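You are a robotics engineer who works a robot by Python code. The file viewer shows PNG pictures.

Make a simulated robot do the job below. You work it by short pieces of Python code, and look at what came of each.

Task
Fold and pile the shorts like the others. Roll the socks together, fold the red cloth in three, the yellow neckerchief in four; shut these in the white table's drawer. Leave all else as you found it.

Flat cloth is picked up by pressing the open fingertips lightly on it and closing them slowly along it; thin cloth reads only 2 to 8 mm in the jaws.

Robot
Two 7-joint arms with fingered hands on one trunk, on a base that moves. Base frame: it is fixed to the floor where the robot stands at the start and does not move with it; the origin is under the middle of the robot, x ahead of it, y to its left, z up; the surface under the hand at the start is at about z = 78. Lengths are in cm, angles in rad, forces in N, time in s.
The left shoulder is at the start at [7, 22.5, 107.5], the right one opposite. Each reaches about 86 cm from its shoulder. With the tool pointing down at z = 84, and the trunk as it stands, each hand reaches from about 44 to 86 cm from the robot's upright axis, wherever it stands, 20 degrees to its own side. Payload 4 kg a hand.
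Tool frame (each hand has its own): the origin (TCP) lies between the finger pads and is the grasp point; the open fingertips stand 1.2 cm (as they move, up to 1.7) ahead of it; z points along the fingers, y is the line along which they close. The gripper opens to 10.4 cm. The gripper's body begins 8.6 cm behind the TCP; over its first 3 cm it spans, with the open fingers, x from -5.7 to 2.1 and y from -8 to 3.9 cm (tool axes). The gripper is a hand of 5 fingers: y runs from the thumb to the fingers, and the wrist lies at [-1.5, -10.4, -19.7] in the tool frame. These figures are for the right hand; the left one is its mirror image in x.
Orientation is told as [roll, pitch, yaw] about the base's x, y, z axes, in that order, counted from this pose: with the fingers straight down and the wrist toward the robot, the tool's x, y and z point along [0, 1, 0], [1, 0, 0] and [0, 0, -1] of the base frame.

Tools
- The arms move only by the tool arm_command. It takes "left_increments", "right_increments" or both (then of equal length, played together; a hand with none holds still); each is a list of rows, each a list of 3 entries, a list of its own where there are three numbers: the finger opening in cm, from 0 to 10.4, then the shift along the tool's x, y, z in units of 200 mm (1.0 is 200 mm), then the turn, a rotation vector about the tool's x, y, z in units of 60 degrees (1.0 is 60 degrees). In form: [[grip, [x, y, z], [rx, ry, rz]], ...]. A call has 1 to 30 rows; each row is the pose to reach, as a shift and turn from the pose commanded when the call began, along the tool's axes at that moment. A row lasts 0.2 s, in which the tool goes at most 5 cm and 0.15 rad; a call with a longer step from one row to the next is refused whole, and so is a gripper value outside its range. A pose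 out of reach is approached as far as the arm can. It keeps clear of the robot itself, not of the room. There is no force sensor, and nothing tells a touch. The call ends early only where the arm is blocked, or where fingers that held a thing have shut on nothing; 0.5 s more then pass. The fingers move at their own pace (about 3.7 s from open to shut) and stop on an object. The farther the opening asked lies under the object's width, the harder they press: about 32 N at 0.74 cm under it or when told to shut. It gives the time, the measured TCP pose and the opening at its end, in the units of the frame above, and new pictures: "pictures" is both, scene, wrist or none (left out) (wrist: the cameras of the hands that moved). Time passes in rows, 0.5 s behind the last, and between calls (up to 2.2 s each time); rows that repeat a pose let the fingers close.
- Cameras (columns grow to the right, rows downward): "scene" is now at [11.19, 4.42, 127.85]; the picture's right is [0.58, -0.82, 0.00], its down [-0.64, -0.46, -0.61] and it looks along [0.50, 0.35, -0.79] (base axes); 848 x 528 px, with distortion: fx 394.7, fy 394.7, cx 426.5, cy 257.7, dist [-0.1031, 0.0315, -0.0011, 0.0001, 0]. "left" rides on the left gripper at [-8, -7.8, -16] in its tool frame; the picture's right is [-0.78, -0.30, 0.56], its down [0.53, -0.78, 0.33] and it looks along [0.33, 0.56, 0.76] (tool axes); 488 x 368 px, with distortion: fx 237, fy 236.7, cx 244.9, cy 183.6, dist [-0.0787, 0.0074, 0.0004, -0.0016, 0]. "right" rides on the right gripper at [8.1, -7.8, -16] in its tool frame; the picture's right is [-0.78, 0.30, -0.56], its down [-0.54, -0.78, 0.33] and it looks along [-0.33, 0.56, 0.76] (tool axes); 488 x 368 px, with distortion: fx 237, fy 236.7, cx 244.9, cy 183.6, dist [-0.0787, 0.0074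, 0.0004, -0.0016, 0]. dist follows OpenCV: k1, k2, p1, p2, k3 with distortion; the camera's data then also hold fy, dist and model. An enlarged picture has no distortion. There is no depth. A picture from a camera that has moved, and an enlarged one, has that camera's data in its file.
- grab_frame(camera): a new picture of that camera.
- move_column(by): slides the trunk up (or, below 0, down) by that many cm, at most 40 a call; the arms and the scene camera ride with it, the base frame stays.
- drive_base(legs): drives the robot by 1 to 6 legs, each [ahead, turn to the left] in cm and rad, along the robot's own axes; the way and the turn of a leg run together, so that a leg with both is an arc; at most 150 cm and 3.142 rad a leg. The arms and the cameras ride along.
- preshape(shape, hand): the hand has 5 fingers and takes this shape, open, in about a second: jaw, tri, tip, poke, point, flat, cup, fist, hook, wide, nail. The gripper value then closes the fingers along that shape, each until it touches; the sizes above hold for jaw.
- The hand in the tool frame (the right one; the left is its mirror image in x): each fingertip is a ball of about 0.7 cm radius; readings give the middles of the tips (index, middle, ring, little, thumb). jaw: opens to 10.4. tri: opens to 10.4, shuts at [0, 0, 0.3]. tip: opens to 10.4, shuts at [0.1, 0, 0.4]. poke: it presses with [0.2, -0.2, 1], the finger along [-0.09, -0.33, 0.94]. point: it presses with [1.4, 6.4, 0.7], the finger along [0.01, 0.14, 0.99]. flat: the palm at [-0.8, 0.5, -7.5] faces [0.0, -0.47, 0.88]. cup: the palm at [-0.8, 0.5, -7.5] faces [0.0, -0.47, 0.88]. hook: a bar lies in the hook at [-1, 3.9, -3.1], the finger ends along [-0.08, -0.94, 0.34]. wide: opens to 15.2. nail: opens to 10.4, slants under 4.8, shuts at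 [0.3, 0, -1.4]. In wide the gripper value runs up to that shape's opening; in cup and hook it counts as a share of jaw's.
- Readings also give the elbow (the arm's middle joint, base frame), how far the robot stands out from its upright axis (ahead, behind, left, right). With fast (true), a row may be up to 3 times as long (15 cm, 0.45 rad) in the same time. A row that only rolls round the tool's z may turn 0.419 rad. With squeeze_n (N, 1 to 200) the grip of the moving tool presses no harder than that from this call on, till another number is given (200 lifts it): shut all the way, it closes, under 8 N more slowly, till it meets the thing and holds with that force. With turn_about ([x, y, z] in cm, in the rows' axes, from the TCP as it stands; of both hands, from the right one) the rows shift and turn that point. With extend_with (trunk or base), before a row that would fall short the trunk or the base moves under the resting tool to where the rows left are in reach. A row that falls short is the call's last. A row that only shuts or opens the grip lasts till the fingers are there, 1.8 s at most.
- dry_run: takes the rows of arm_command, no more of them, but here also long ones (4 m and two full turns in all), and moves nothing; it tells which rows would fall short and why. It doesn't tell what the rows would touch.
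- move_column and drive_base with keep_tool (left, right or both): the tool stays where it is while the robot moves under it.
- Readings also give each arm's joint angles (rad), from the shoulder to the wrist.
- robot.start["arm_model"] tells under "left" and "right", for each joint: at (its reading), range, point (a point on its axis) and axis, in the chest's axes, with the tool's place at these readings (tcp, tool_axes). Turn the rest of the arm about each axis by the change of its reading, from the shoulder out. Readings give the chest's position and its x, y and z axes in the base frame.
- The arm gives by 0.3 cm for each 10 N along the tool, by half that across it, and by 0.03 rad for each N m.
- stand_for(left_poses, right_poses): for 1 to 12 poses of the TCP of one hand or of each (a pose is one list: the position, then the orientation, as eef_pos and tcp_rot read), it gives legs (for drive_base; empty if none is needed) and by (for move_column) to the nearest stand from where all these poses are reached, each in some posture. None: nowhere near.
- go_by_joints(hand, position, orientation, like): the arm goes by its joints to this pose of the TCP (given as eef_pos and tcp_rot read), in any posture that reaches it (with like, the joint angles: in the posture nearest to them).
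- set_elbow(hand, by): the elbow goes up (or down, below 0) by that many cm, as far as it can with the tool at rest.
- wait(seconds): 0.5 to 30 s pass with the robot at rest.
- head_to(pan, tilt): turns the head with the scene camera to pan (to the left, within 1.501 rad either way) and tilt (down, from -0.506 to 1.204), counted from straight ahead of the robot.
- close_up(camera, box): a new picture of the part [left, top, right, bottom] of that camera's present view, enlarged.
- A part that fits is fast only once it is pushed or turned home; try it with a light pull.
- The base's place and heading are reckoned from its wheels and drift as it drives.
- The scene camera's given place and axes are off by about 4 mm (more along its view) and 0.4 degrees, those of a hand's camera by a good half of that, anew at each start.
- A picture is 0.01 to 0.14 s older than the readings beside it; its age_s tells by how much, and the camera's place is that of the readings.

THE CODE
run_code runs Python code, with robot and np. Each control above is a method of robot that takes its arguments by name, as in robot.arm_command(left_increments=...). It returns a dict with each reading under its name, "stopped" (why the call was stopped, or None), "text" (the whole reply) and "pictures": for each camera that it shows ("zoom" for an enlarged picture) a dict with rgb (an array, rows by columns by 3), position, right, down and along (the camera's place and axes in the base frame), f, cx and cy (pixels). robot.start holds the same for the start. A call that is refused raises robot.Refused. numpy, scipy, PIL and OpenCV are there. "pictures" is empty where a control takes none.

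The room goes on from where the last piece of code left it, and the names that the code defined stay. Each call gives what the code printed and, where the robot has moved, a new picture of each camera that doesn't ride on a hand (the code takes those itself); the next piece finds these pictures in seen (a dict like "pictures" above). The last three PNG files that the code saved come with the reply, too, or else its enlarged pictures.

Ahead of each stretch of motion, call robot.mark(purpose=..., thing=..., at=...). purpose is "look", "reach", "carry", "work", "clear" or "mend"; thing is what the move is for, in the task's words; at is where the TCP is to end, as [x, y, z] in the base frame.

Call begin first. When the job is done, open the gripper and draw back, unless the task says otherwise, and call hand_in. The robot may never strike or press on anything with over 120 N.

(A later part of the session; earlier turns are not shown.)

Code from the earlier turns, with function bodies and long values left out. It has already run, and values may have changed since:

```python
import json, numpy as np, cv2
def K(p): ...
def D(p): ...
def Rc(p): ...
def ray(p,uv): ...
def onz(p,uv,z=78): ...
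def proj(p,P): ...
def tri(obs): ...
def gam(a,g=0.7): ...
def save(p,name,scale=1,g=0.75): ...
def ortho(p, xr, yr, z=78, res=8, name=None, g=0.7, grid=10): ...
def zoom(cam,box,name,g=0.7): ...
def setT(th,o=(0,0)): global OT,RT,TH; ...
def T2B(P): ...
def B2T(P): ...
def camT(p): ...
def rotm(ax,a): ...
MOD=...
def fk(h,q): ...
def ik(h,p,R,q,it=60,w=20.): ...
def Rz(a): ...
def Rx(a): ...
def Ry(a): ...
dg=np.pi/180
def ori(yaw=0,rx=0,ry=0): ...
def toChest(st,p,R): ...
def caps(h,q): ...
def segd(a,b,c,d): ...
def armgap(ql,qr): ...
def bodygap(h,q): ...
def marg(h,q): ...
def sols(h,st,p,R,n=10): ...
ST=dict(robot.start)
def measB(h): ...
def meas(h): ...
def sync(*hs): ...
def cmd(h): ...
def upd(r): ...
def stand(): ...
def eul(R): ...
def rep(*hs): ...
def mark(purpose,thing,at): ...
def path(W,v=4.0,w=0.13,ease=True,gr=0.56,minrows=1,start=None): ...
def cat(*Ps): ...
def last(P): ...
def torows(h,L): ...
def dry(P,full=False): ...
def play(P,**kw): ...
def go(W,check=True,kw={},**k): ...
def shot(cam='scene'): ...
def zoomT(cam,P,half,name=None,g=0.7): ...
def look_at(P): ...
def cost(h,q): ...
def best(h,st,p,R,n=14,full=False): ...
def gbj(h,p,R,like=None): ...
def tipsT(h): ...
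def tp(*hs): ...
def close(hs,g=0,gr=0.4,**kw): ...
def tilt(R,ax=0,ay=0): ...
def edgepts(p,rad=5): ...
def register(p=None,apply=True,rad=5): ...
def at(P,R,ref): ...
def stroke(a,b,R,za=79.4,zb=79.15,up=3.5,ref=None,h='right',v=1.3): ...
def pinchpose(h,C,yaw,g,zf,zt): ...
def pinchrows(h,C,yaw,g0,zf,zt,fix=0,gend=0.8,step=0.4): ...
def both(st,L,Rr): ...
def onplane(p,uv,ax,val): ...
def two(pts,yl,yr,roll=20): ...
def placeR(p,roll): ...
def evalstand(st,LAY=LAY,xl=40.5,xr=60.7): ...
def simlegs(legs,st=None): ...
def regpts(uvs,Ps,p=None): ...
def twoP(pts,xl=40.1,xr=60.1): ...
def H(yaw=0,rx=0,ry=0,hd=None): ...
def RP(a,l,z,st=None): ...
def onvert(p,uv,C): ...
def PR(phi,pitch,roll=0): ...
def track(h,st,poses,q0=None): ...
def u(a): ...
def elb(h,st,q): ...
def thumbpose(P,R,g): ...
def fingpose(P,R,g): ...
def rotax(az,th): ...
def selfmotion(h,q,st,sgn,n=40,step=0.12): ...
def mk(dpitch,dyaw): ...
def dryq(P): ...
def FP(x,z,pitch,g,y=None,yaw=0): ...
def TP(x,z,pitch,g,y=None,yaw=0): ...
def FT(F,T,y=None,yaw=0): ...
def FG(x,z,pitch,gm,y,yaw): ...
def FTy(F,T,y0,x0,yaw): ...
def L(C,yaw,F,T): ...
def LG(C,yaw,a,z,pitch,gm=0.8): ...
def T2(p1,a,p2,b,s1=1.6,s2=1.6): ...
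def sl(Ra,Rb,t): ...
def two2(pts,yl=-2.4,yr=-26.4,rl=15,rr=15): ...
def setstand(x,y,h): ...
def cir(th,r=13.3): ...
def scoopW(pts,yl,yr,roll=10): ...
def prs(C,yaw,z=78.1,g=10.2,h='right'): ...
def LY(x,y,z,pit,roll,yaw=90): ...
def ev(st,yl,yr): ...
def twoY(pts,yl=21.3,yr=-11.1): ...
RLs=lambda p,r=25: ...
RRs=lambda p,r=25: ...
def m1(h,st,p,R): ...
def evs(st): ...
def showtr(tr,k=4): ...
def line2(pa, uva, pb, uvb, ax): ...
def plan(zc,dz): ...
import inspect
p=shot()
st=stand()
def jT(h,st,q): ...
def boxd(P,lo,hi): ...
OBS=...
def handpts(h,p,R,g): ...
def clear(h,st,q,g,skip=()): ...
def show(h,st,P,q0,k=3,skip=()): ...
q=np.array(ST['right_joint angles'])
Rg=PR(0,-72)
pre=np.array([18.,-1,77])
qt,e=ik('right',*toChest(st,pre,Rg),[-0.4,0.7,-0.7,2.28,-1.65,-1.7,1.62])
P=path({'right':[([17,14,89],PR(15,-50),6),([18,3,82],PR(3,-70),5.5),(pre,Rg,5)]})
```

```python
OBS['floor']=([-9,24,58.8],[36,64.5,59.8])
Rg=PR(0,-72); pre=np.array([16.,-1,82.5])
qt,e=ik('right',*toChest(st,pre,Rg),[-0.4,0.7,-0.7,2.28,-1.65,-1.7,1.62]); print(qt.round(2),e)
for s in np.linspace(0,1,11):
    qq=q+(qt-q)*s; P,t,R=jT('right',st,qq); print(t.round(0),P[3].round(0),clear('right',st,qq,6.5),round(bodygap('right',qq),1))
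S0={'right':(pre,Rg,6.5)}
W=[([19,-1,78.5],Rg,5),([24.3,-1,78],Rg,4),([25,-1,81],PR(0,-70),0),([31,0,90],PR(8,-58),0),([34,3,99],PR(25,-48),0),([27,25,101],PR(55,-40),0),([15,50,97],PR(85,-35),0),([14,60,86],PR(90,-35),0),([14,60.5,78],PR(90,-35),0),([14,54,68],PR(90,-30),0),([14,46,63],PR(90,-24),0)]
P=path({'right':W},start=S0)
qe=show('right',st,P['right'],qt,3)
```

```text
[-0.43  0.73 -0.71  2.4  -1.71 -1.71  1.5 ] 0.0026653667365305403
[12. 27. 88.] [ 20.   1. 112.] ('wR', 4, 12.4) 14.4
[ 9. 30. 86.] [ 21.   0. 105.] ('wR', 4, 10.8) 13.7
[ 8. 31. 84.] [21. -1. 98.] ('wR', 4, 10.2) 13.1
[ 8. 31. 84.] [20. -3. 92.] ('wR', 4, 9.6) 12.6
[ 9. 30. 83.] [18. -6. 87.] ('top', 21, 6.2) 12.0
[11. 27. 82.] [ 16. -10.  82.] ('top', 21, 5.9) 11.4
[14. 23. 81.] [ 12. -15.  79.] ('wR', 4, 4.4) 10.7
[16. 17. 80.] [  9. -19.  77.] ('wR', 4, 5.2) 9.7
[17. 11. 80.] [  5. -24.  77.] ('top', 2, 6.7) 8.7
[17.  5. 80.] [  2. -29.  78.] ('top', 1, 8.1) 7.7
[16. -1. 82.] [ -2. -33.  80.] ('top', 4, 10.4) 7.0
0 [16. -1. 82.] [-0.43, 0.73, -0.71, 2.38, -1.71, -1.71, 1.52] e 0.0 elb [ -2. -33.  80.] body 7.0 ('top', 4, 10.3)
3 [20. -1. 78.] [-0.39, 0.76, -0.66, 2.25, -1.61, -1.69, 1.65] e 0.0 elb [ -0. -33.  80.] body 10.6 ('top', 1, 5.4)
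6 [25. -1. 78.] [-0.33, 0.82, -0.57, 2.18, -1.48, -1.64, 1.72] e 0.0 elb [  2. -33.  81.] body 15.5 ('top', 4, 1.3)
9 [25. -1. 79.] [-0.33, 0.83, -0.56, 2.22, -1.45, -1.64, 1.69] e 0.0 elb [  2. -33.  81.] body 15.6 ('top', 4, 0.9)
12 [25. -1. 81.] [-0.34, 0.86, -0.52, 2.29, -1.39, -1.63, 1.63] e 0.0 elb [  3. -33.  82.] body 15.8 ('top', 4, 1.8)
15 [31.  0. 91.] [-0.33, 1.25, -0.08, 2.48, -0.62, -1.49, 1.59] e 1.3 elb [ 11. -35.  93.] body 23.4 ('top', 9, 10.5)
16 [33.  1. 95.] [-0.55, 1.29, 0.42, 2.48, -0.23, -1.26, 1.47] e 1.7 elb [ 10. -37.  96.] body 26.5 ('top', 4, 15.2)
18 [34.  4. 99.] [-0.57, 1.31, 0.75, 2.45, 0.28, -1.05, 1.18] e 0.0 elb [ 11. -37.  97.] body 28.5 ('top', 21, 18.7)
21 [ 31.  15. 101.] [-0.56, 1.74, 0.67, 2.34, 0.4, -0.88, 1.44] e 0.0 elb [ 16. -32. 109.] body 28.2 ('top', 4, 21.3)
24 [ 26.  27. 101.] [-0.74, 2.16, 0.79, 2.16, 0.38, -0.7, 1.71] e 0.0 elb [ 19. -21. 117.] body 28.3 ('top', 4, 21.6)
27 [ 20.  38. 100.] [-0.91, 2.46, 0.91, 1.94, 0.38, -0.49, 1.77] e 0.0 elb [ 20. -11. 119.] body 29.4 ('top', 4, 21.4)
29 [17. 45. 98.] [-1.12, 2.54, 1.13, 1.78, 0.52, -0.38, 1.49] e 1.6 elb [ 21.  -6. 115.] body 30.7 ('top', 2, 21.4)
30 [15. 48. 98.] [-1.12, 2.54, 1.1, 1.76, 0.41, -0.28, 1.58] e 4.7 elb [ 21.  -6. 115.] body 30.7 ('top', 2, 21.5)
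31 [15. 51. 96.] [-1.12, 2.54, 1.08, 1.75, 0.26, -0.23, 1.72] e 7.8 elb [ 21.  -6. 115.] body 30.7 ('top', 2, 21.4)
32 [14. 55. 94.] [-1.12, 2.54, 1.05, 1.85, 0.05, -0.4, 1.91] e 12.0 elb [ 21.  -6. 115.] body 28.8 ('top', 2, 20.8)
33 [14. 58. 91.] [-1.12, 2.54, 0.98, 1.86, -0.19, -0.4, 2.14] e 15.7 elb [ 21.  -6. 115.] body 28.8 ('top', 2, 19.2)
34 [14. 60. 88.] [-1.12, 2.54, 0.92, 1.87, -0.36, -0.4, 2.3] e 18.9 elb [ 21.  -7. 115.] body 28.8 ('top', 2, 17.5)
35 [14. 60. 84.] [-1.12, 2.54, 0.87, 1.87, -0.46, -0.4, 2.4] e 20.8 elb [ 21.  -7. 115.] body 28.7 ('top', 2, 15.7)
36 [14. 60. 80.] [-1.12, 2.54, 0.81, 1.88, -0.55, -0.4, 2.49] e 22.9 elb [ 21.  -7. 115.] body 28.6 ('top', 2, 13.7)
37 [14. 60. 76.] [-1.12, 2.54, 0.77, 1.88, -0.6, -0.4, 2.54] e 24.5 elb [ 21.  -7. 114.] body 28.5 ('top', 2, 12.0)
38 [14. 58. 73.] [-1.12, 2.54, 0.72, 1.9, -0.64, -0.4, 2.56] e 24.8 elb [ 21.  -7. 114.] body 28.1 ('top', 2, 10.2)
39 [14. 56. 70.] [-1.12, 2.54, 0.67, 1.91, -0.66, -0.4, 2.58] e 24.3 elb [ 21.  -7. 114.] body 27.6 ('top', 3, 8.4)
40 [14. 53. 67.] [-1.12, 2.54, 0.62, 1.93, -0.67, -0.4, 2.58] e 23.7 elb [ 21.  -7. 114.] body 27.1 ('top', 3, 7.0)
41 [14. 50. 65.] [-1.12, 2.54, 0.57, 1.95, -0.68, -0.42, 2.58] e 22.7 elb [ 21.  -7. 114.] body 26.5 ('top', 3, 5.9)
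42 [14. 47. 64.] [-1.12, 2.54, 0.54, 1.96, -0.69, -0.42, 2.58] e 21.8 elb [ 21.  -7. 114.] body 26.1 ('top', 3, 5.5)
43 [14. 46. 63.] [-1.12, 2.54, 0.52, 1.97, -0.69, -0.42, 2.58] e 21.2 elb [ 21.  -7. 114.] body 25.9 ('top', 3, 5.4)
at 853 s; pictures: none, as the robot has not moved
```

```python
for dz in (10,14):
    st2=(st[0],st[1],st[2],st[3]+dz); print('dz',dz)
    pre=np.array([16.,-1,81.5])
    qt,e=ik('right',*toChest(st2,pre,Rg),[-0.2,0.7,-0.8,2.0,-1.65,-1.6,1.62]); print(qt.round(2),e)
    print([ (jT('right',st2,q+(qt-q)*s)[1].round(0).tolist(),clear('right',st2,q+(qt-q)*s,6.5)[2]) for s in np.linspace(0,1,6)])
    S0={'right':(pre,Rg,6.5)}
    W=[([19,-1,78.5],Rg,5),([24.3,-1,78],Rg,4),([25,-1,81],PR(0,-70),0),([30,2,90],PR(8,-60),0),([31,9,98],PR(25,-52),0),([24,28,99],PR(55,-45),0),([15,50,97],PR(85,-35),0),([14,60,78+dz],PR(90,-35),0)]
    P=path({'right':W},start=S0)
    qe=show('right',st2,P['right'],qt,4)
    P2=path({'right':[([14,54,68],PR(90,-30),0),([14,46,63],PR(90,-24),0)]},start={'right':([14,60,78],PR(90,-35),0)})
    show('right',st,P2['right'],qe,3)
```

```text
dz 10
[-0.36  0.67 -0.81  2.03 -1.7  -1.8   1.8 ] 0.010999582840508348
[([12.0, 27.0, 98.0], 22.3), ([10.0, 32.0, 94.0], 19.4), ([13.0, 31.0, 90.0], 14.7), ([17.0, 23.0, 85.0], 8.9), ([19.0, 11.0, 81.0], 6.7), ([16.0, -1.0, 82.0], 10.4)]
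0 [16. -1. 81.] [-0.36, 0.67, -0.81, 2.01, -1.7, -1.8, 1.81] e 0.0 elb [ -2. -31.  88.] body 7.2 ('top', 1, 10.0)
4 [23. -1. 78.] [-0.26, 0.71, -0.74, 1.84, -1.55, -1.7, 1.96] e 0.0 elb [  1. -30.  88.] body 14.5 ('top', 1, 2.4)
8 [25. -1. 79.] [-0.25, 0.73, -0.71, 1.86, -1.51, -1.68, 1.95] e 0.0 elb [  1. -30.  89.] body 15.8 ('top', 4, 1.0)
12 [25. -1. 81.] [-0.27, 0.78, -0.68, 1.97, -1.46, -1.67, 1.88] e 0.0 elb [  2. -31.  90.] body 16.1 ('top', 4, 1.9)
16 [31.  5. 95.] [-0.14, 1.16, -0.39, 2.41, -0.71, -1.38, 1.6] e 0.0 elb [ 11. -33. 100.] body 22.6 ('top', 9, 15.6)
20 [28. 18. 99.] [0.33, 1.05, -0.52, 2.35, -0.2, -1.03, 1.24] e 0.0 elb [ 15. -27.  98.] body 25.5 ('top', 21, 17.3)
24 [22. 34. 99.] [0.74, 0.75, -0.81, 2.1, 0.15, -0.87, 0.89] e 0.0 elb [ 18. -15.  96.] body 27.5 ('top', 21, 14.2)
28 [15. 48. 97.] [1.1, 0.44, -1.1, 1.62, 0.62, -0.65, 0.53] e 0.0 elb [ 19.  -2. 100.] body 30.7 ('top', 21, 18.1)
32 [14. 59. 89.] [1.23, 0.12, -1.4, 0.96, 1.1, -0.22, 0.12] e 0.0 elb [ 14.   8. 103.] body 27.5 ('wall', 1, 13.7)
33 [14. 60. 88.] [1.25, 0.08, -1.48, 0.88, 1.28, -0.16, 0.01] e 0.0 elb [ 14.  10. 103.] body 27.0 ('wall', 1, 12.8)
0 [14. 60. 77.] [1.24, 0.08, -1.49, 0.88, 1.28, -0.15, -0.0] e 0.0 elb [14.  9. 93.] body 27.0 ('wL', 1, 5.0)
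3 [14. 55. 69.] [1.08, 0.17, -1.43, 0.97, 1.1, -0.16, 0.05] e 0.0 elb [14.  6. 88.] body 26.9 ('wR', 27, 5.6)
6 [14. 47. 63.] [0.91, 0.34, -1.32, 1.2, 0.87, -0.28, 0.13] e 0.0 elb [15. -1. 85.] body 27.7 ('wR', 28, 0.6)
7 [14. 46. 63.] [0.89, 0.36, -1.31, 1.24, 0.84, -0.3, 0.15] e 0.0 elb [15. -2. 84.] body 27.9 ('wR', 28, 0.2)
dz 14
[-0.34  0.62 -0.82  1.87 -1.7  -1.8   1.9 ] 0.00019491433196689543
[([12.0, 27.0, 102.0], 26.3), ([11.0, 32.0, 98.0], 22.6), ([14.0, 32.0, 93.0], 17.1), ([18.0, 24.0, 88.0], 10.7), ([19.0, 12.0, 83.0], 7.4), ([16.0, -1.0, 82.0], 10.4)]
0 [16. -1. 81.] [-0.34, 0.62, -0.82, 1.85, -1.7, -1.8, 1.92] e 0.0 elb [ -3. -30.  91.] body 7.3 ('top', 1, 10.0)
4 [23. -1. 78.] [-0.23, 0.65, -0.76, 1.68, -1.57, -1.7, 2.06] e 0.0 elb [ -0. -29.  91.] body 14.7 ('top', 1, 2.3)
8 [25. -1. 79.] [-0.22, 0.67, -0.74, 1.7, -1.54, -1.68, 2.05] e 0.0 elb [  1. -29.  91.] body 15.9 ('top', 4, 1.0)
12 [25. -1. 81.] [-0.25, 0.73, -0.71, 1.83, -1.48, -1.65, 1.97] e 0.0 elb [  2. -30.  93.] body 16.3 ('top', 4, 2.1)
16 [31.  6. 96.] [-0.14, 1.12, -0.45, 2.33, -0.78, -1.32, 1.66] e 0.0 elb [ 10. -33. 103.] body 22.9 ('top', 9, 16.4)
20 [28. 20. 99.] [0.29, 1.02, -0.59, 2.28, -0.33, -0.96, 1.3] e 0.0 elb [ 14. -27. 101.] body 25.6 ('top', 4, 19.4)
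24 [21. 35. 99.] [0.72, 0.74, -0.89, 2.03, 0.06, -0.77, 0.95] e 0.0 elb [ 18. -15.  99.] body 27.8 ('top', 21, 17.4)
28 [15. 49. 97.] [1.1, 0.43, -1.22, 1.53, 0.56, -0.52, 0.61] e 0.0 elb [ 19.  -1. 104.] body 30.7 ('top', 2, 20.4)
32 [14. 60. 92.] [1.36, 0.08, -1.72, 0.88, 1.15, -0.06, 0.36] e 0.0 elb [ 14.  10. 110.] body 27.6 ('wall', 1, 12.8)
0 [14. 60. 77.] [1.34, 0.08, -1.72, 0.88, 1.15, -0.05, 0.36] e 0.0 elb [14. 10. 96.] body 27.5 ('wL', 1, 4.9)
3 [14. 55. 69.] [1.14, 0.18, -1.56, 0.97, 0.96, -0.11, 0.3] e 0.0 elb [15.  6. 90.] body 27.5 ('wR', 27, 6.0)
6 [14. 47. 63.] [0.97, 0.35, -1.43, 1.2, 0.79, -0.23, 0.31] e 0.0 elb [16. -0. 86.] body 28.6 ('wR', 28, 0.8)
7 [14. 46. 63.] [0.96, 0.38, -1.42, 1.24, 0.77, -0.25, 0.32] e 0.0 elb [16. -1. 86.] body 28.8 ('wR', 28, 0.5)
at 853 s; pictures: none, as the robot has not moved
```

```python
pre=np.array([16.,-1,81.5]); Rg=PR(0,-72)
mark('reach','yellow neckerchief',[24.4,-1,78])
upd(robot.move_column(by=10)); sync()
gbj('right',pre,Rg,like=[-0.36,0.67,-0.81,2.03,-1.7,-1.8,1.8])
rep()
pw=shot('right'); save(pw,'a.png',2)
zw=zoomT('right',[23,-1,78],130,'b.png')
ps=zoomT('scene',[26,-1,78],110,'c.png')
```

```text
like [-0.36  0.67 -0.81  2.03 -1.7  -1.8   1.8 ]
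Traceback (most recent call last):
  File "code290", line 4, in <module>
    gbj('right',pre,Rg,like=[-0.36,0.67,-0.81,2.03,-1.7,-1.8,1.8])
    ~~~^^^^^^^^^^^^^^^^^^^^^^^^^^^^^^^^^^^^^^^^^^^^^^^^^^^^^^^^^^^
  File "code10", line 14, in gbj
    r=upd(robot.go_by_joints(hand=h,position=T2B(p).tolist(),orientation=Rot.from_matrix(RT@R@R0.T).as_euler('xyz').tolist(),like=[float(v) for v in like]))
          ~~~~~~~~~~~~~~~~~~^^^^^^^^^^^^^^^^^^^^^^^^^^^^^^^^^^^^^^^^^^^^^^^^^^^^^^^^^^^^^^^^^^^^^^^^^^^^^^^^^^^^^^^^^^^^^^^^^^^^^^^^^^^^^^^^^^^^^^^^^^^^^^^
Refused: it found no way there; nothing moved
at 855 s; pictures: scene
```

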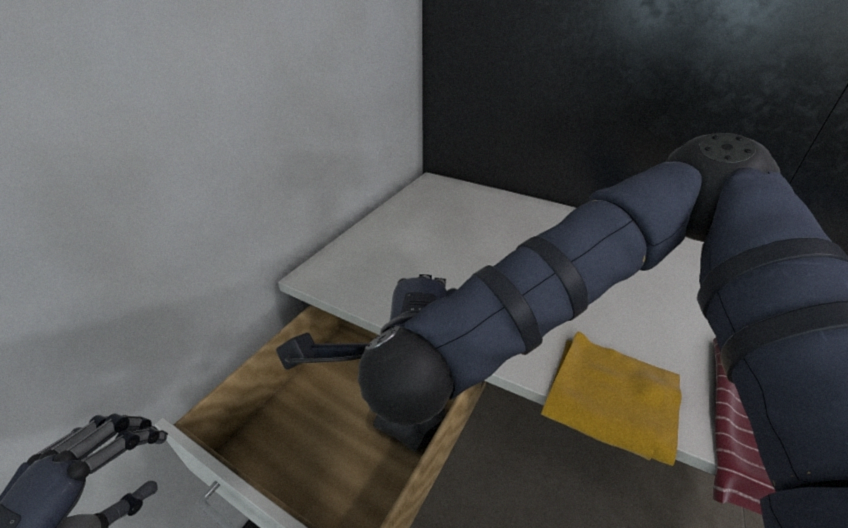

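```python
st=stand(); q=np.array(ST['right_joint angles']); print(st, cmd('right')[0])
def dry(P):
    N=len(next(iter(P.values()))); idx=np.unique(np.linspace(0,N-1,min(N,30)).round().astype(int))
    r=robot.dry_run(**{h+'_increments':torows(h,[L[i] for i in idx]) for h,L in P.items()}); return r['text'][:600]
C={'a':[([18,18,88],PR(15,-40),6),([19,4,82],PR(3,-65),5.5),([19,-1,78.5],Rg,5),([24.4,-1,78],Rg,4)],
   'b':[([22,20,88],PR(20,-45),6),([21,6,82],PR(15,-62),5.5),([20,-1,78.5],PR(10,-66),5),([24.4,-1,78],PR(10,-66),4)],
   'c':[([15,20,84],PR(20,-25),6),([16,6,79],PR(15,-45),5.5),([19,-1,78],PR(10,-60),5),([24.4,-1,78],PR(10,-60),4)]}
for k,W in C.items():
    P=path({'right':W}); print(k,dry(P)); show('right',st,P['right'],q,4)
```

```text
(np.float64(-30.25), np.float64(-0.28), np.float64(43.79), np.float64(113.72)) [11.9433361  27.00191594 97.83      ]
a right hand would fall short: row 5, 6, 7, 8, 9, 10, 11, 12, 13 (row 5: joint 3, 6 at its end (1 is at the shoulder); short by 0.8 cm and 0.017 rad; another posture of the arm reaches the last pose; with extend_with the robot looks for a place from which the rows are in reach)
right fingertips at the last pose, as now bent (base frame): [[39.3, 20.7, 81.7], [39.8, 19.0, 81.7], [39.9, 17.3, 81.9], [39.2, 15.6, 82.4], [37.0, 19.4, 74.2]]
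0 [13. 26. 97.] [1.84, 0.43, -1.96, 2.28, 0.7, -1.86, 2.19] e 0.0 elb [ 20.   0. 121.] body 14.5 ('wR', 4, 21.1)
4 [18. 17. 87.] [1.82, 0.28, -2.54, 2.3, 0.53, -1.98, 2.76] e 1.4 elb [ 19.   4. 120.] body 13.8 ('top', 1, 11.7)
5 [19. 14. 86.] [1.76, 0.43, -2.54, 2.31, 0.41, -1.98, 2.68] e 4.6 elb [ 21.   0. 118.] body 14.9 ('top', 1, 9.7)
8 [19.  3. 81.] [0.04, 0.82, -1.19, 2.03, -1.39, -1.98, 1.79] e 0.0 elb [  7. -27.  90.] body 9.9 ('top', 1, 7.4)
12 [24. -1. 78.] [-0.04, 0.84, -1.04, 1.82, -1.38, -1.89, 2.0] e 0.0 elb [  7. -29.  90.] body 15.6 ('top', 4, 1.6)
b every row is in reach
right fingertips at the last pose, as now bent (base frame): [[39.5, 21.0, 81.6], [40.2, 19.5, 81.5], [40.6, 17.8, 81.7], [40.3, 16.0, 82.4], [36.7, 19.1, 74.3]]
0 [13. 27. 97.] [1.84, 0.43, -1.97, 2.27, 0.68, -1.85, 2.17] e 0.0 elb [ 20.   0. 121.] body 15.0 ('wR', 4, 21.2)
4 [22. 20. 88.] [1.67, 0.51, -2.43, 2.21, 0.1, -1.98, 2.43] e 0.0 elb [ 22.  -2. 115.] body 17.2 ('top', 4, 9.0)
8 [21.  6. 82.] [0.53, 0.98, -1.7, 2.13, -1.1, -1.98, 1.96] e 0.0 elb [ 16. -24.  96.] body 12.9 ('top', 4, 5.8)
12 [23. -1. 78.] [0.15, 1.02, -1.37, 1.95, -1.24, -1.91, 2.12] e 0.0 elb [ 11. -29.  95.] body 15.2 ('top', 1, 2.0)
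13 [24. -1. 78.] [0.16, 1.04, -1.36, 1.94, -1.22, -1.89, 2.13] e 0.0 elb [ 12. -29.  96.] body 16.4 ('top', 1, 1.6)
c every row is in reach
right fingertips at the last pose, as now bent (base frame): [[39.8, 21.2, 81.3], [40.5, 19.6, 81.2], [40.9, 18.0, 81.5], [40.7, 16.2, 82.3], [36.4, 18.9, 74.5]]
0 [12. 27. 97.] [1.83, 0.42, -1.94, 2.27, 0.72, -1.85, 2.18] e 0.0 elb [ 20.   1. 121.] body 14.6 ('wR', 4, 21.0)
4 [15. 22. 85.] [1.63, 0.47, -2.21, 2.27, 0.42, -1.86, 2.38] e 0.0 elb [ 22.  -1. 114.] body 14.3 ('wR', 4, 10.1)
7 [15. 14. 81.] [1.58, 0.45, -2.54, 2.34, 0.24, -1.98, 2.66] e 0.9 elb [ 21.  -0. 112.] body 11.8 ('top', 2, 7.3)
8 [16. 10. 80.] [0.66, 0.88, -1.71, 2.32, -0.65, -1.98, 1.87] e 0.0 elb [ 17. -20.  96.] body 9.5 ('top', 2, 7.4)
12 [19. -1. 78.] [0.16, 1.02, -1.46, 2.07, -1.21, -1.98, 2.05] e 0.0 elb [ 11. -29.  95.] body 11.3 ('top', 1, 4.7)
15 [24. -1. 78.] [0.21, 1.09, -1.41, 2.02, -1.1, -1.87, 2.13] e 0.0 elb [ 13. -29.  97.] body 16.3 ('top', 1, 1.5)
at 855 s; pictures: scene
```

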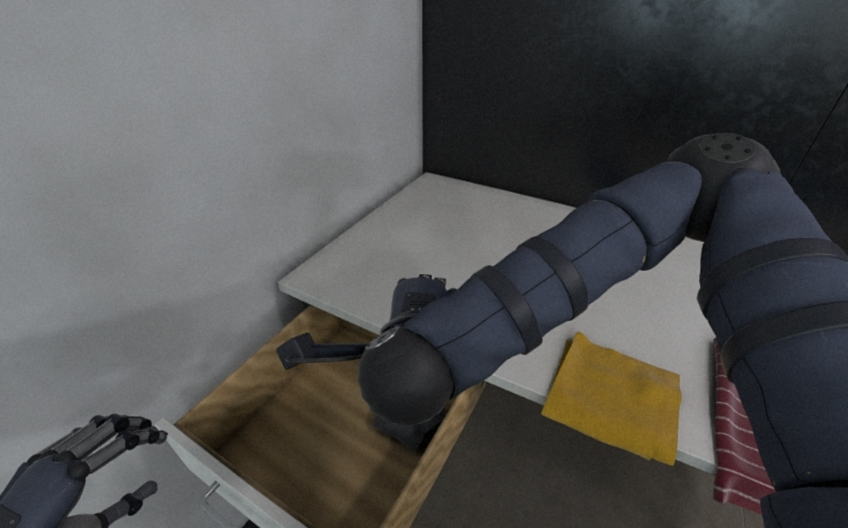

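```python
Rg=PR(7,-68)
W=[([22,20,88.5],PR(20,-45),6),([20.5,6,82],PR(14,-62),5.5),([19,-1,78.3],Rg,5)]
P=path({'right':W},v=3.5,w=0.11); d=dry(P); print(d)
if 'every row' in d:
    mark('reach','yellow neckerchief',[24.4,-1,78]); play(P); rep('right'); print(ST['right_elbow'] if 'right_elbow' in ST else [k for k in ST])
    pw=shot('right'); save(pw,'a.png',2)
    zw=zoomT('right',[23,-1,78],130,'b.png')
    ps=zoomT('scene',[26,-1,78],110,'c.png')
```

```text
every row is in reach
right fingertips at the last pose, as now bent (base frame): [[34.2, 19.5, 81.9], [34.8, 17.9, 81.8], [35.1, 16.2, 82.1], [34.7, 14.5, 82.7], [31.6, 17.8, 74.5]]
right at [19.15 -1.08 78.39] yaw,rx,ry [  2.8   6.8 -67.8] err [ 0.15 -0.08  0.09] 0.006 gap 4.99 q [0.06, 0.94, -1.34, 1.97, -1.36, -2.01, 2.0]
stand (np.float64(-30.22), np.float64(-0.33), np.float64(43.79), np.float64(113.58)) t 858.7
[30.2, -11.2, 92.6]
at 859 s; pictures: scene, a.png, b.png, c.png
```

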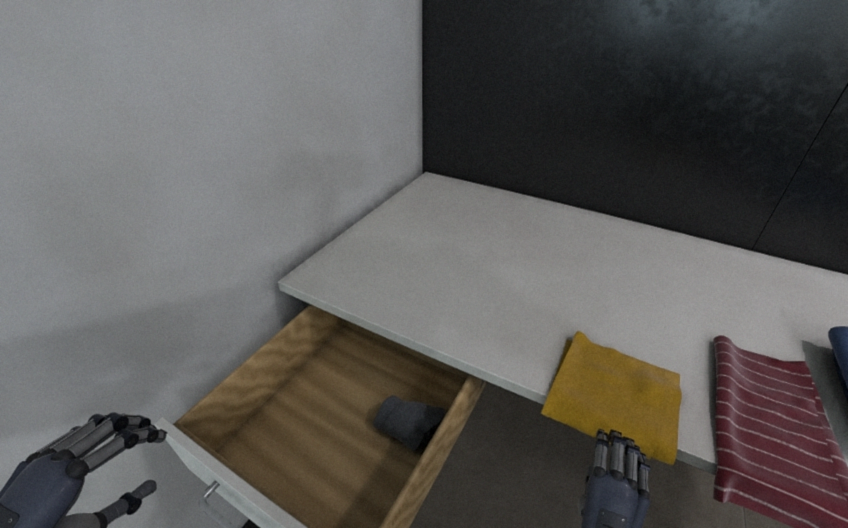

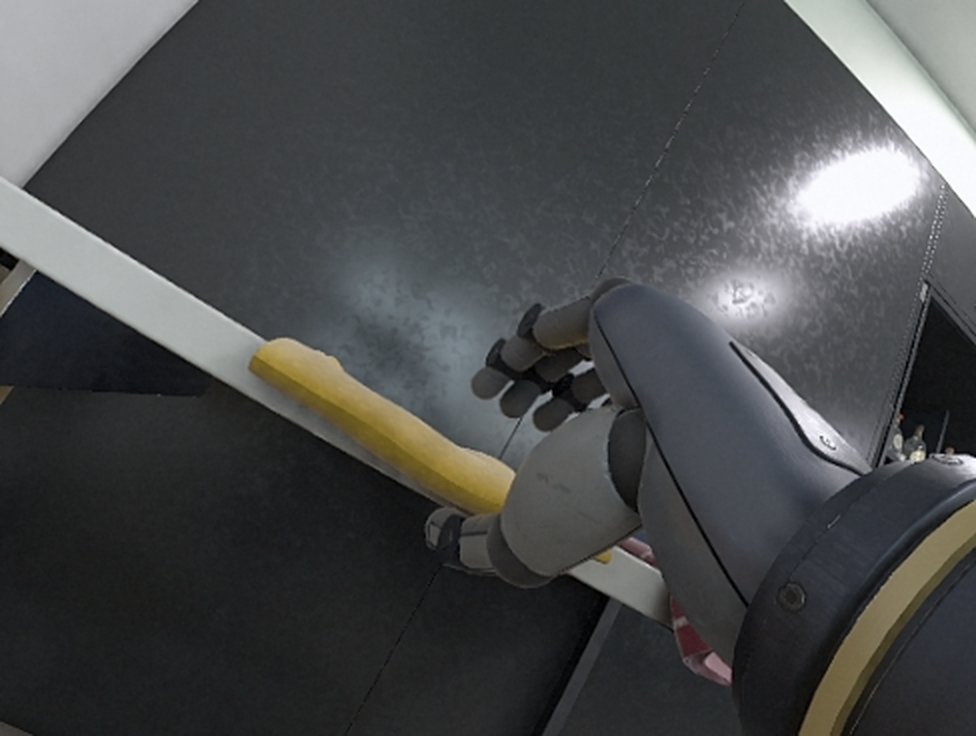

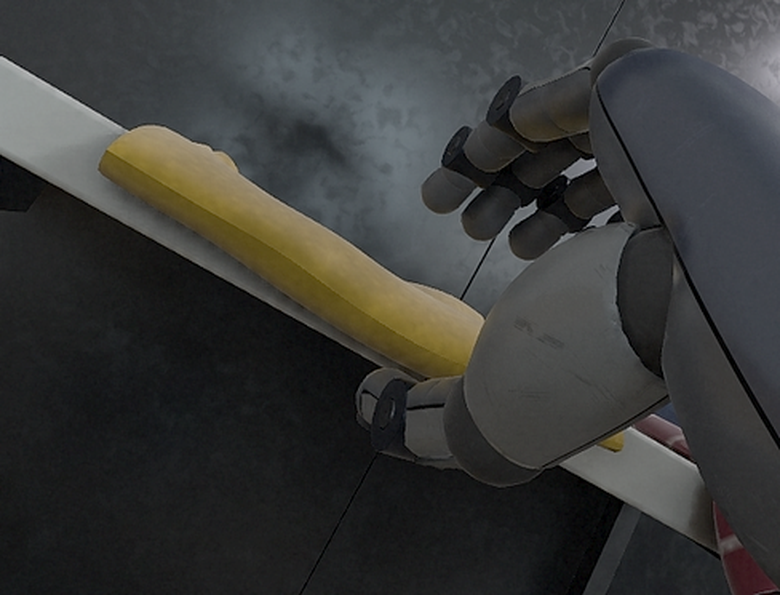

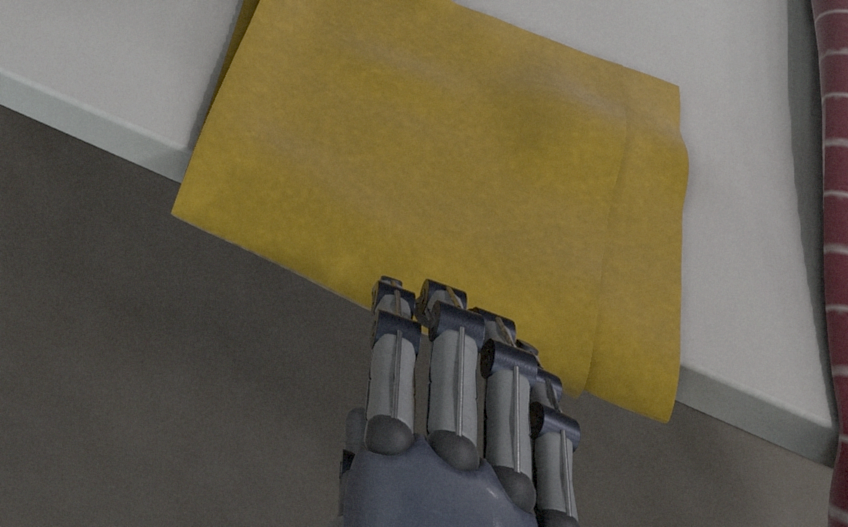

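```python
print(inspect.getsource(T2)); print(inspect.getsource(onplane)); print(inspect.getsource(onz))
raw=robot.grab_frame(camera='scene')['pictures']['scene']
register(camT(raw),rad=3.5,apply=False)
print('corner',T2(ps,(172,213),zw,(99,168),1,1.6))
for uv in [(0,57),(120,126)]: print('top edge',onplane(zw,np.array(uv)/1.6,[26.1,0,0],[1,0,0]))
for uv in [(0,155),(200,272),(350,357)]: print('bot edge',onplane(zw,np.array(uv)/1.6,[26.1,0,0],[1,0,0]))
for uv in [(172,213),(280,268),(365,308),(578,398),(668,422)]: print('fold',onz(ps,uv,77.8))
for uv in [(190,220),(300,290),(400,350)]: print('fold z',onplane(zw,np.array(uv)/1.6,[22.6,0,0],[1,0,0]))
p=camT(raw); ortho(p,(15,50),(-20,15),78.3,14,'a.png',grid=5)
zoomT('scene',[10,50,62],170,'b.png')
```

```text
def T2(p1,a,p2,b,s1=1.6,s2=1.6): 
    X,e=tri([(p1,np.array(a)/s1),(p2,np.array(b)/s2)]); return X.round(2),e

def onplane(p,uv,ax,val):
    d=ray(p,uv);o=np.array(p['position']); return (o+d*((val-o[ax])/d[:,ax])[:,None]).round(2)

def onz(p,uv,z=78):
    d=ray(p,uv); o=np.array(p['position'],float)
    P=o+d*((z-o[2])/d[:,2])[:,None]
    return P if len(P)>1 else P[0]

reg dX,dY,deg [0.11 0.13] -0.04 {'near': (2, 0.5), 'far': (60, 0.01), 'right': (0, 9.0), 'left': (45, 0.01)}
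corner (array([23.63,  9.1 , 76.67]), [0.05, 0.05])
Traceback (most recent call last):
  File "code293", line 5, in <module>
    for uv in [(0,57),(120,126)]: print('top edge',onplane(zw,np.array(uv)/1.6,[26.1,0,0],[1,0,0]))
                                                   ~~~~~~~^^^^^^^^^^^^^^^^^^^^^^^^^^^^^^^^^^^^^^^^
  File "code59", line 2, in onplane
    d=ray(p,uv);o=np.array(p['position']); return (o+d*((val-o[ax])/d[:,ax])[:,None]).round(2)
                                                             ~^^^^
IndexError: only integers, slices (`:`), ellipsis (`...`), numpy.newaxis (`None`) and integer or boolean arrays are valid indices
at 859 s; pictures: none, as the robot has not moved
```

```python
for uv in [(0,57),(120,126)]: print('top edge',onplane(zw,np.array(uv)/1.6,0,26.1))
for uv in [(0,155),(200,272),(350,357)]: print('bot edge',onplane(zw,np.array(uv)/1.6,0,26.1))
for uv in [(172,213),(280,268),(365,308),(578,398),(668,422)]: print('fold',onz(ps,uv,77).round(1))
for uv in [(99,168),(190,220),(300,290),(400,350),(320,315),(420,373)]: print('fold z',onplane(zw,np.array(uv)/1.6,0,23.4))
for uv in [(0,68),(190,150),(690,372),(835,430)]: print('edge scene',onz(ps,uv,78).round(1))
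p=camT(raw); ortho(p,(15,50),(-20,15),78.3,14,'a.png',grid=5)
zd=zoomT('scene',[10,50,62],170,'b.png')
```

```text
top edge [[26.1  14.09 78.17]]
top edge [[26.1   9.77 78.21]]
bot edge [[26.1  12.26 75.42]]
bot edge [[26.1   4.78 75.24]]
bot edge [[26.1  -1.51 75.17]]
fold [23.4  9.1 77. ]
fold [23.1  4.  77. ]
fold [23.   0.2 77. ]
fold [23.3 -8.5 77. ]
fold [ 24.1 -11.9  77. ]
fold z [[23.4   9.01 76.68]]
fold z [[23.4   5.9  76.67]]
fold z [[23.4   1.74 76.46]]
fold z [[23.4  -2.27 76.36]]
fold z [[23.4   0.74 76.08]]
fold z [[23.4  -3.3  76.02]]
edge scene [26.5 19.3 78. ]
edge scene [26.5  9.3 78. ]
edge scene [ 26.2 -12.3  78. ]
edge scene [ 26.4 -17.6  78. ]
at 859 s; pictures: a.png, b.png
```

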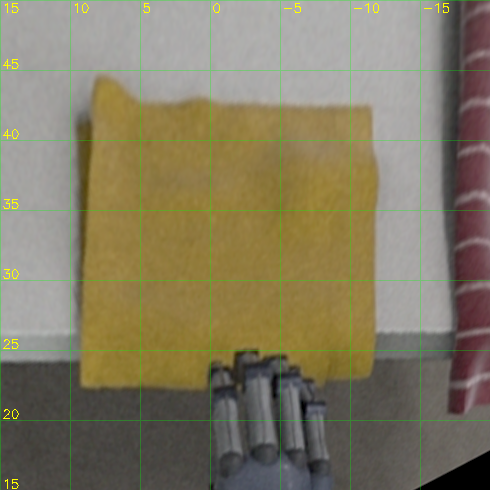

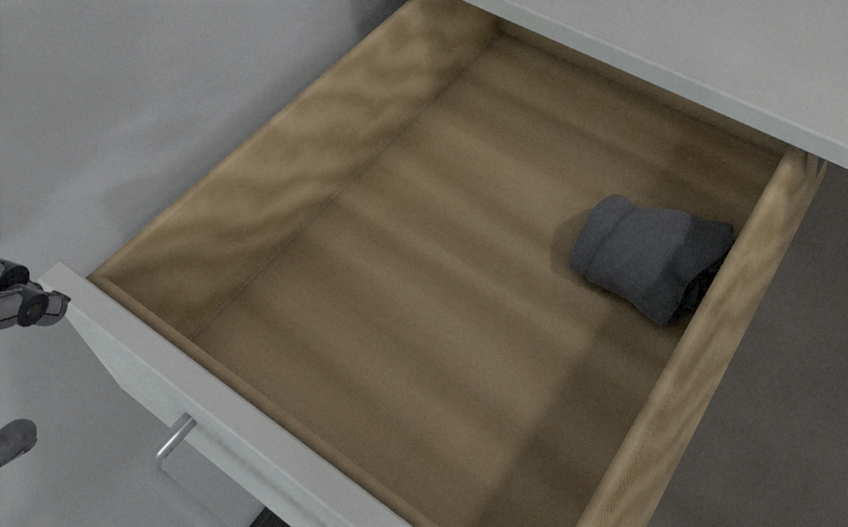

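```python
Rg=PR(4,-68)
W=[thumbpose([21.3,-0.8,74.4],Rg,5.7),thumbpose([24.8,-0.8,74.4],Rg,5.7),thumbpose([24.95,-0.8,76.2],Rg,4.0),thumbpose([24.95,-0.8,77.3],Rg,2.0),thumbpose([24.95,-0.8,77.5],Rg,0)]
PG=path({'right':W},v=1.5,gr=0.45); PG={'right':PG['right']+[PG['right'][-1]]*3}
WL=[([25.5,-0.8,81.5],PR(4,-68),0),([30,2,90],PR(10,-60),0),([31,9,98],PR(28,-52),0),([24,28,100],PR(58,-45),0),([15,50,97],PR(87,-35),0),([14.5,59,88],PR(94,-33),0)]
PL=path({'right':WL},start=last(PG),v=3.2,w=0.1)
print(len(PG['right']),len(PL['right']),dry(cat(PG,PL)))
if 'every row' in dry(PG):
    mark('reach','yellow neckerchief',W[-1][0]); play(PG); rep('right'); print(tipsT('right').round(1))
    zw=zoomT('right',[25,-1,78],100,'a.png'); ps=zoomT('scene',[30,-1,78],110,'b.png')
```

```text
23 28 every row is in reach
right fingertips at the last pose, as now bent (base frame): [[11.4, 77.6, 89.4], [13.0, 78.2, 89.4], [14.6, 78.7, 89.7], [16.1, 78.6, 90.9], [13.7, 72.6, 86.0]]
right at [25.08 -0.72 78.54] yaw,rx,ry [  1.7   3.9 -68.2] err [0.13 0.08 0.23] 0.007 gap 0.55 q [-0.1, 0.9, -0.96, 1.9, -1.35, -1.77, 2.01]
stand (np.float64(-30.27), np.float64(-0.31), np.float64(43.79), np.float64(113.7)) t 864.5
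[[25.9  0.1 79.5]
 [26.  -1.7 79.5]
 [25.7 -3.4 79.2]
 [24.5 -5.1 79.7]
 [24.9 -0.9 78.9]]
at 865 s; pictures: scene, a.png, b.png
```

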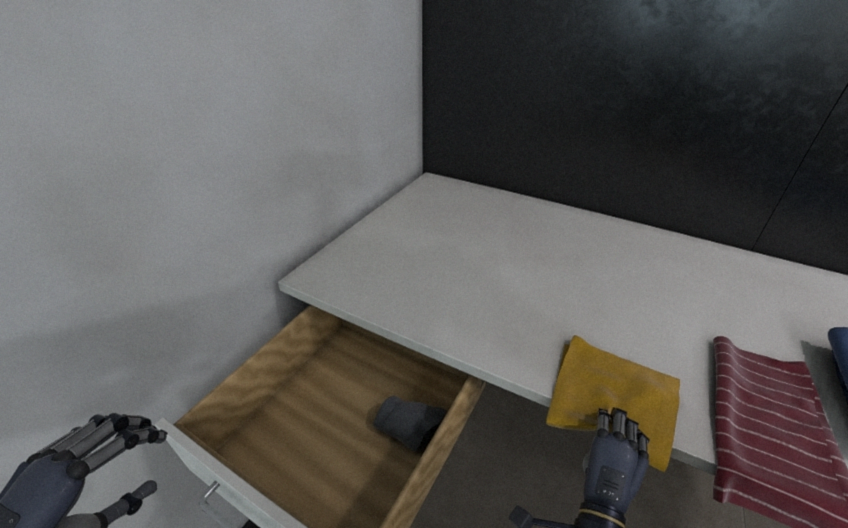

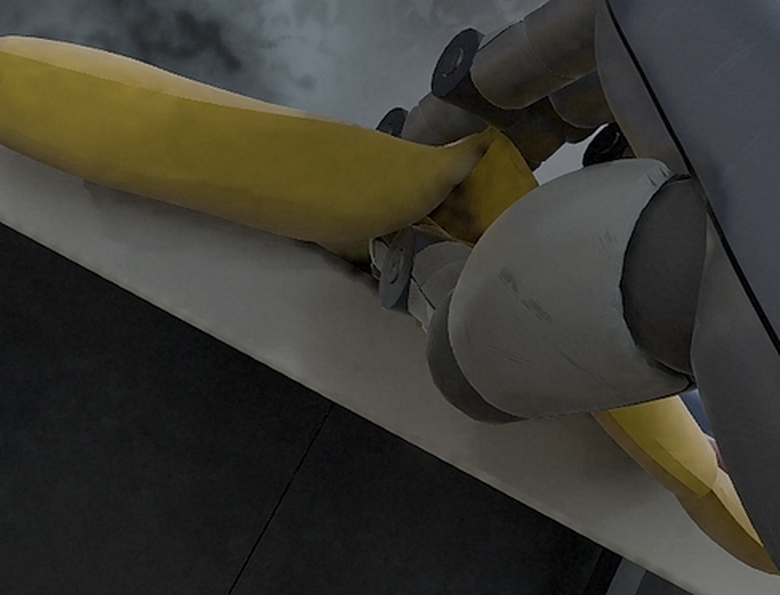

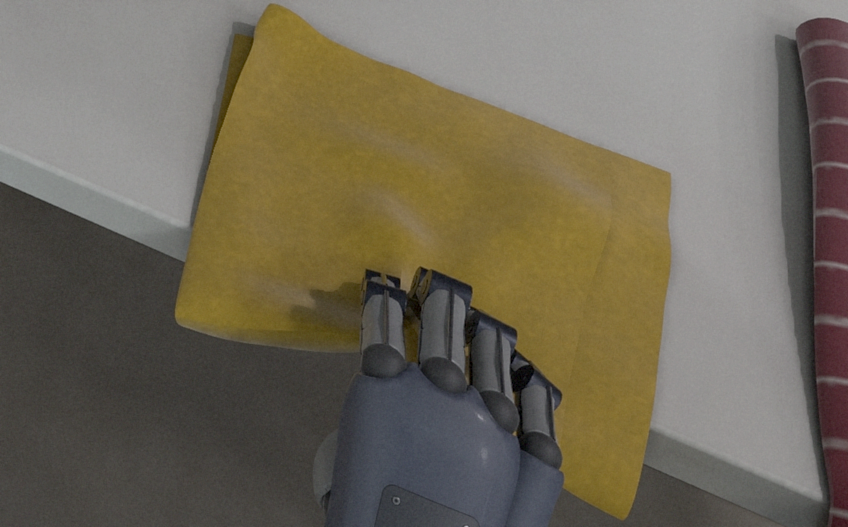

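```python
WL=[([25.5,-0.8,81.5],PR(4,-68),0),([30,1.5,90],PR(10,-60),0),([31.5,9,99],PR(28,-52),0),([25,28,100.5],PR(58,-45),0),([16,48,98],PR(87,-36),0),([14.5,56,91],PR(92,-33),0)]
PL=path({'right':WL},v=2.8,w=0.085); d=dry(PL); print(len(PL['right']),d)
if 'every row' in d:
    mark('carry','yellow neckerchief',[14.5,46,63]); play(PL); rep('right'); print(B2T(ST['right_elbow']))
    pw=shot('right'); save(pw,'a.png',2); ps=zoomT('scene',[14,55,78],150,'b.png')
```

```text
30 every row is in reach
right fingertips at the last pose, as now bent (base frame): [[12.7, 73.2, 91.3], [14.4, 73.7, 91.3], [16.1, 73.7, 91.4], [17.8, 73.5, 92.5], [13.8, 72.3, 91.4]]
right at [14.3  56.06 91.01] yaw,rx,ry [92.9 33.1  1.5] err [-0.2   0.06  0.01] 0.009 gap 0.23 q [1.31, 0.24, -1.5, 1.13, 1.18, -0.24, 0.17]
stand (np.float64(-30.23), np.float64(-0.31), np.float64(43.79), np.float64(113.76)) t 871.1
[ 17.19353455   5.75501461 105.5       ]
at 872 s; pictures: scene, a.png, b.png
```

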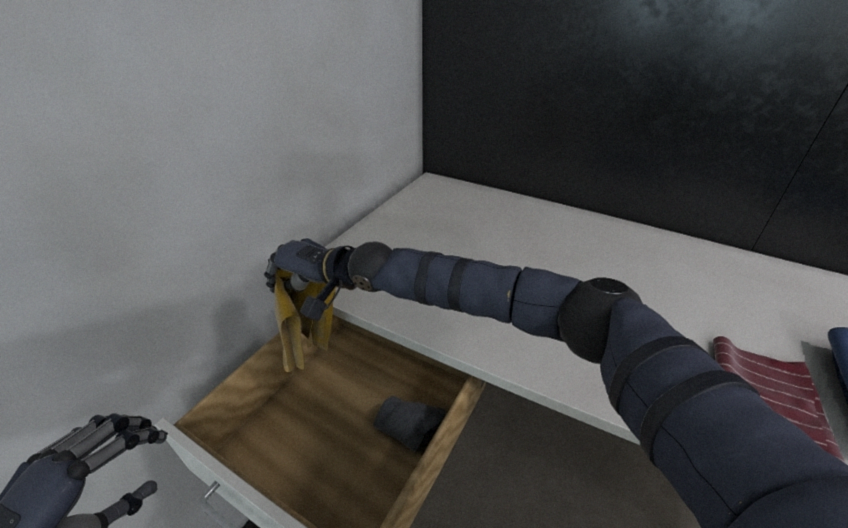

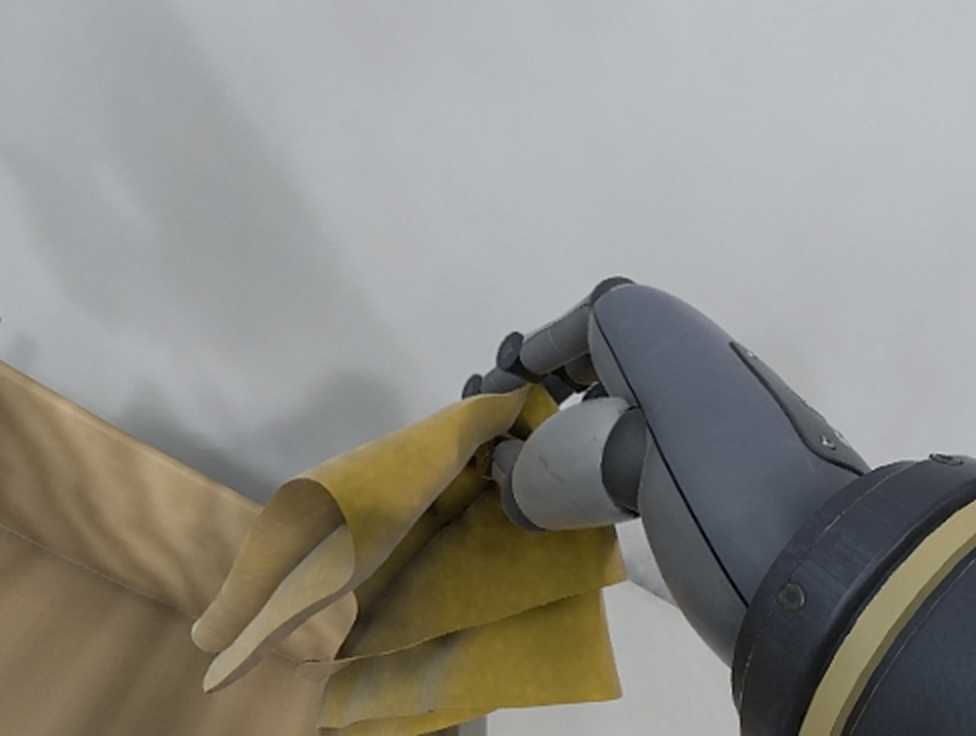

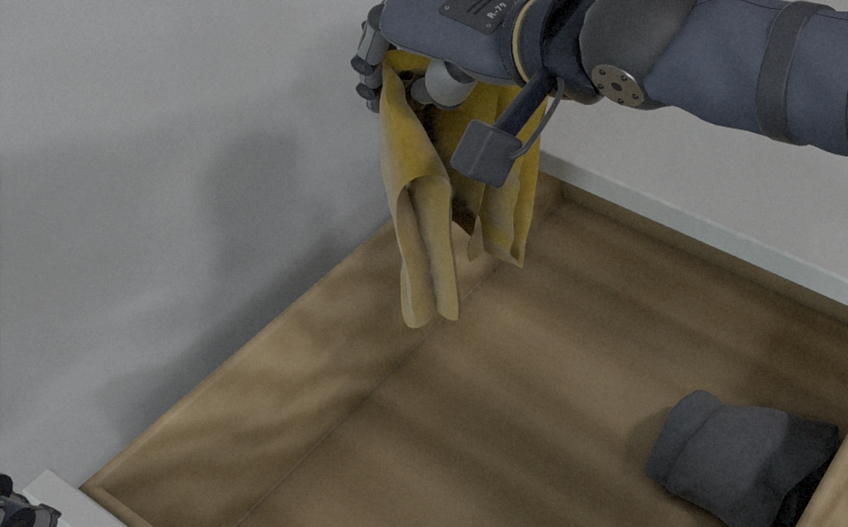

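```python
for nm,a,b in [('tailA',(412,327),(198,645)),('tailB',(455,320),(208,691)),('foldcornerL',(425,178),(312,480)),('tailR',(522,266),(322,728)),('tailR2',(475,260),(305,663))]:
    print(nm,T2(ps,a,pw,b,1,2))
pl=shot('left'); save(pl,'a.png',2)
zl=zoomT('left',[14,54,82],70,'b.png')
ps2=zoomT('scene',[14,54,82],75,'c.png')
```

```text
tailA (array([ 9.54, 54.15, 75.16]), [0.3, 0.3])
tailB (array([10.9 , 51.66, 76.08]), [0.09, 0.09])
foldcornerL (array([ 7.69, 45.75, 95.34]), [0.13, 0.13])
tailR (array([17.63, 52.45, 74.29]), [0.63, 0.63])
tailR2 (array([14.01, 52.55, 78.81]), [0.45, 0.45])
at 872 s; pictures: a.png, b.png, c.png
```

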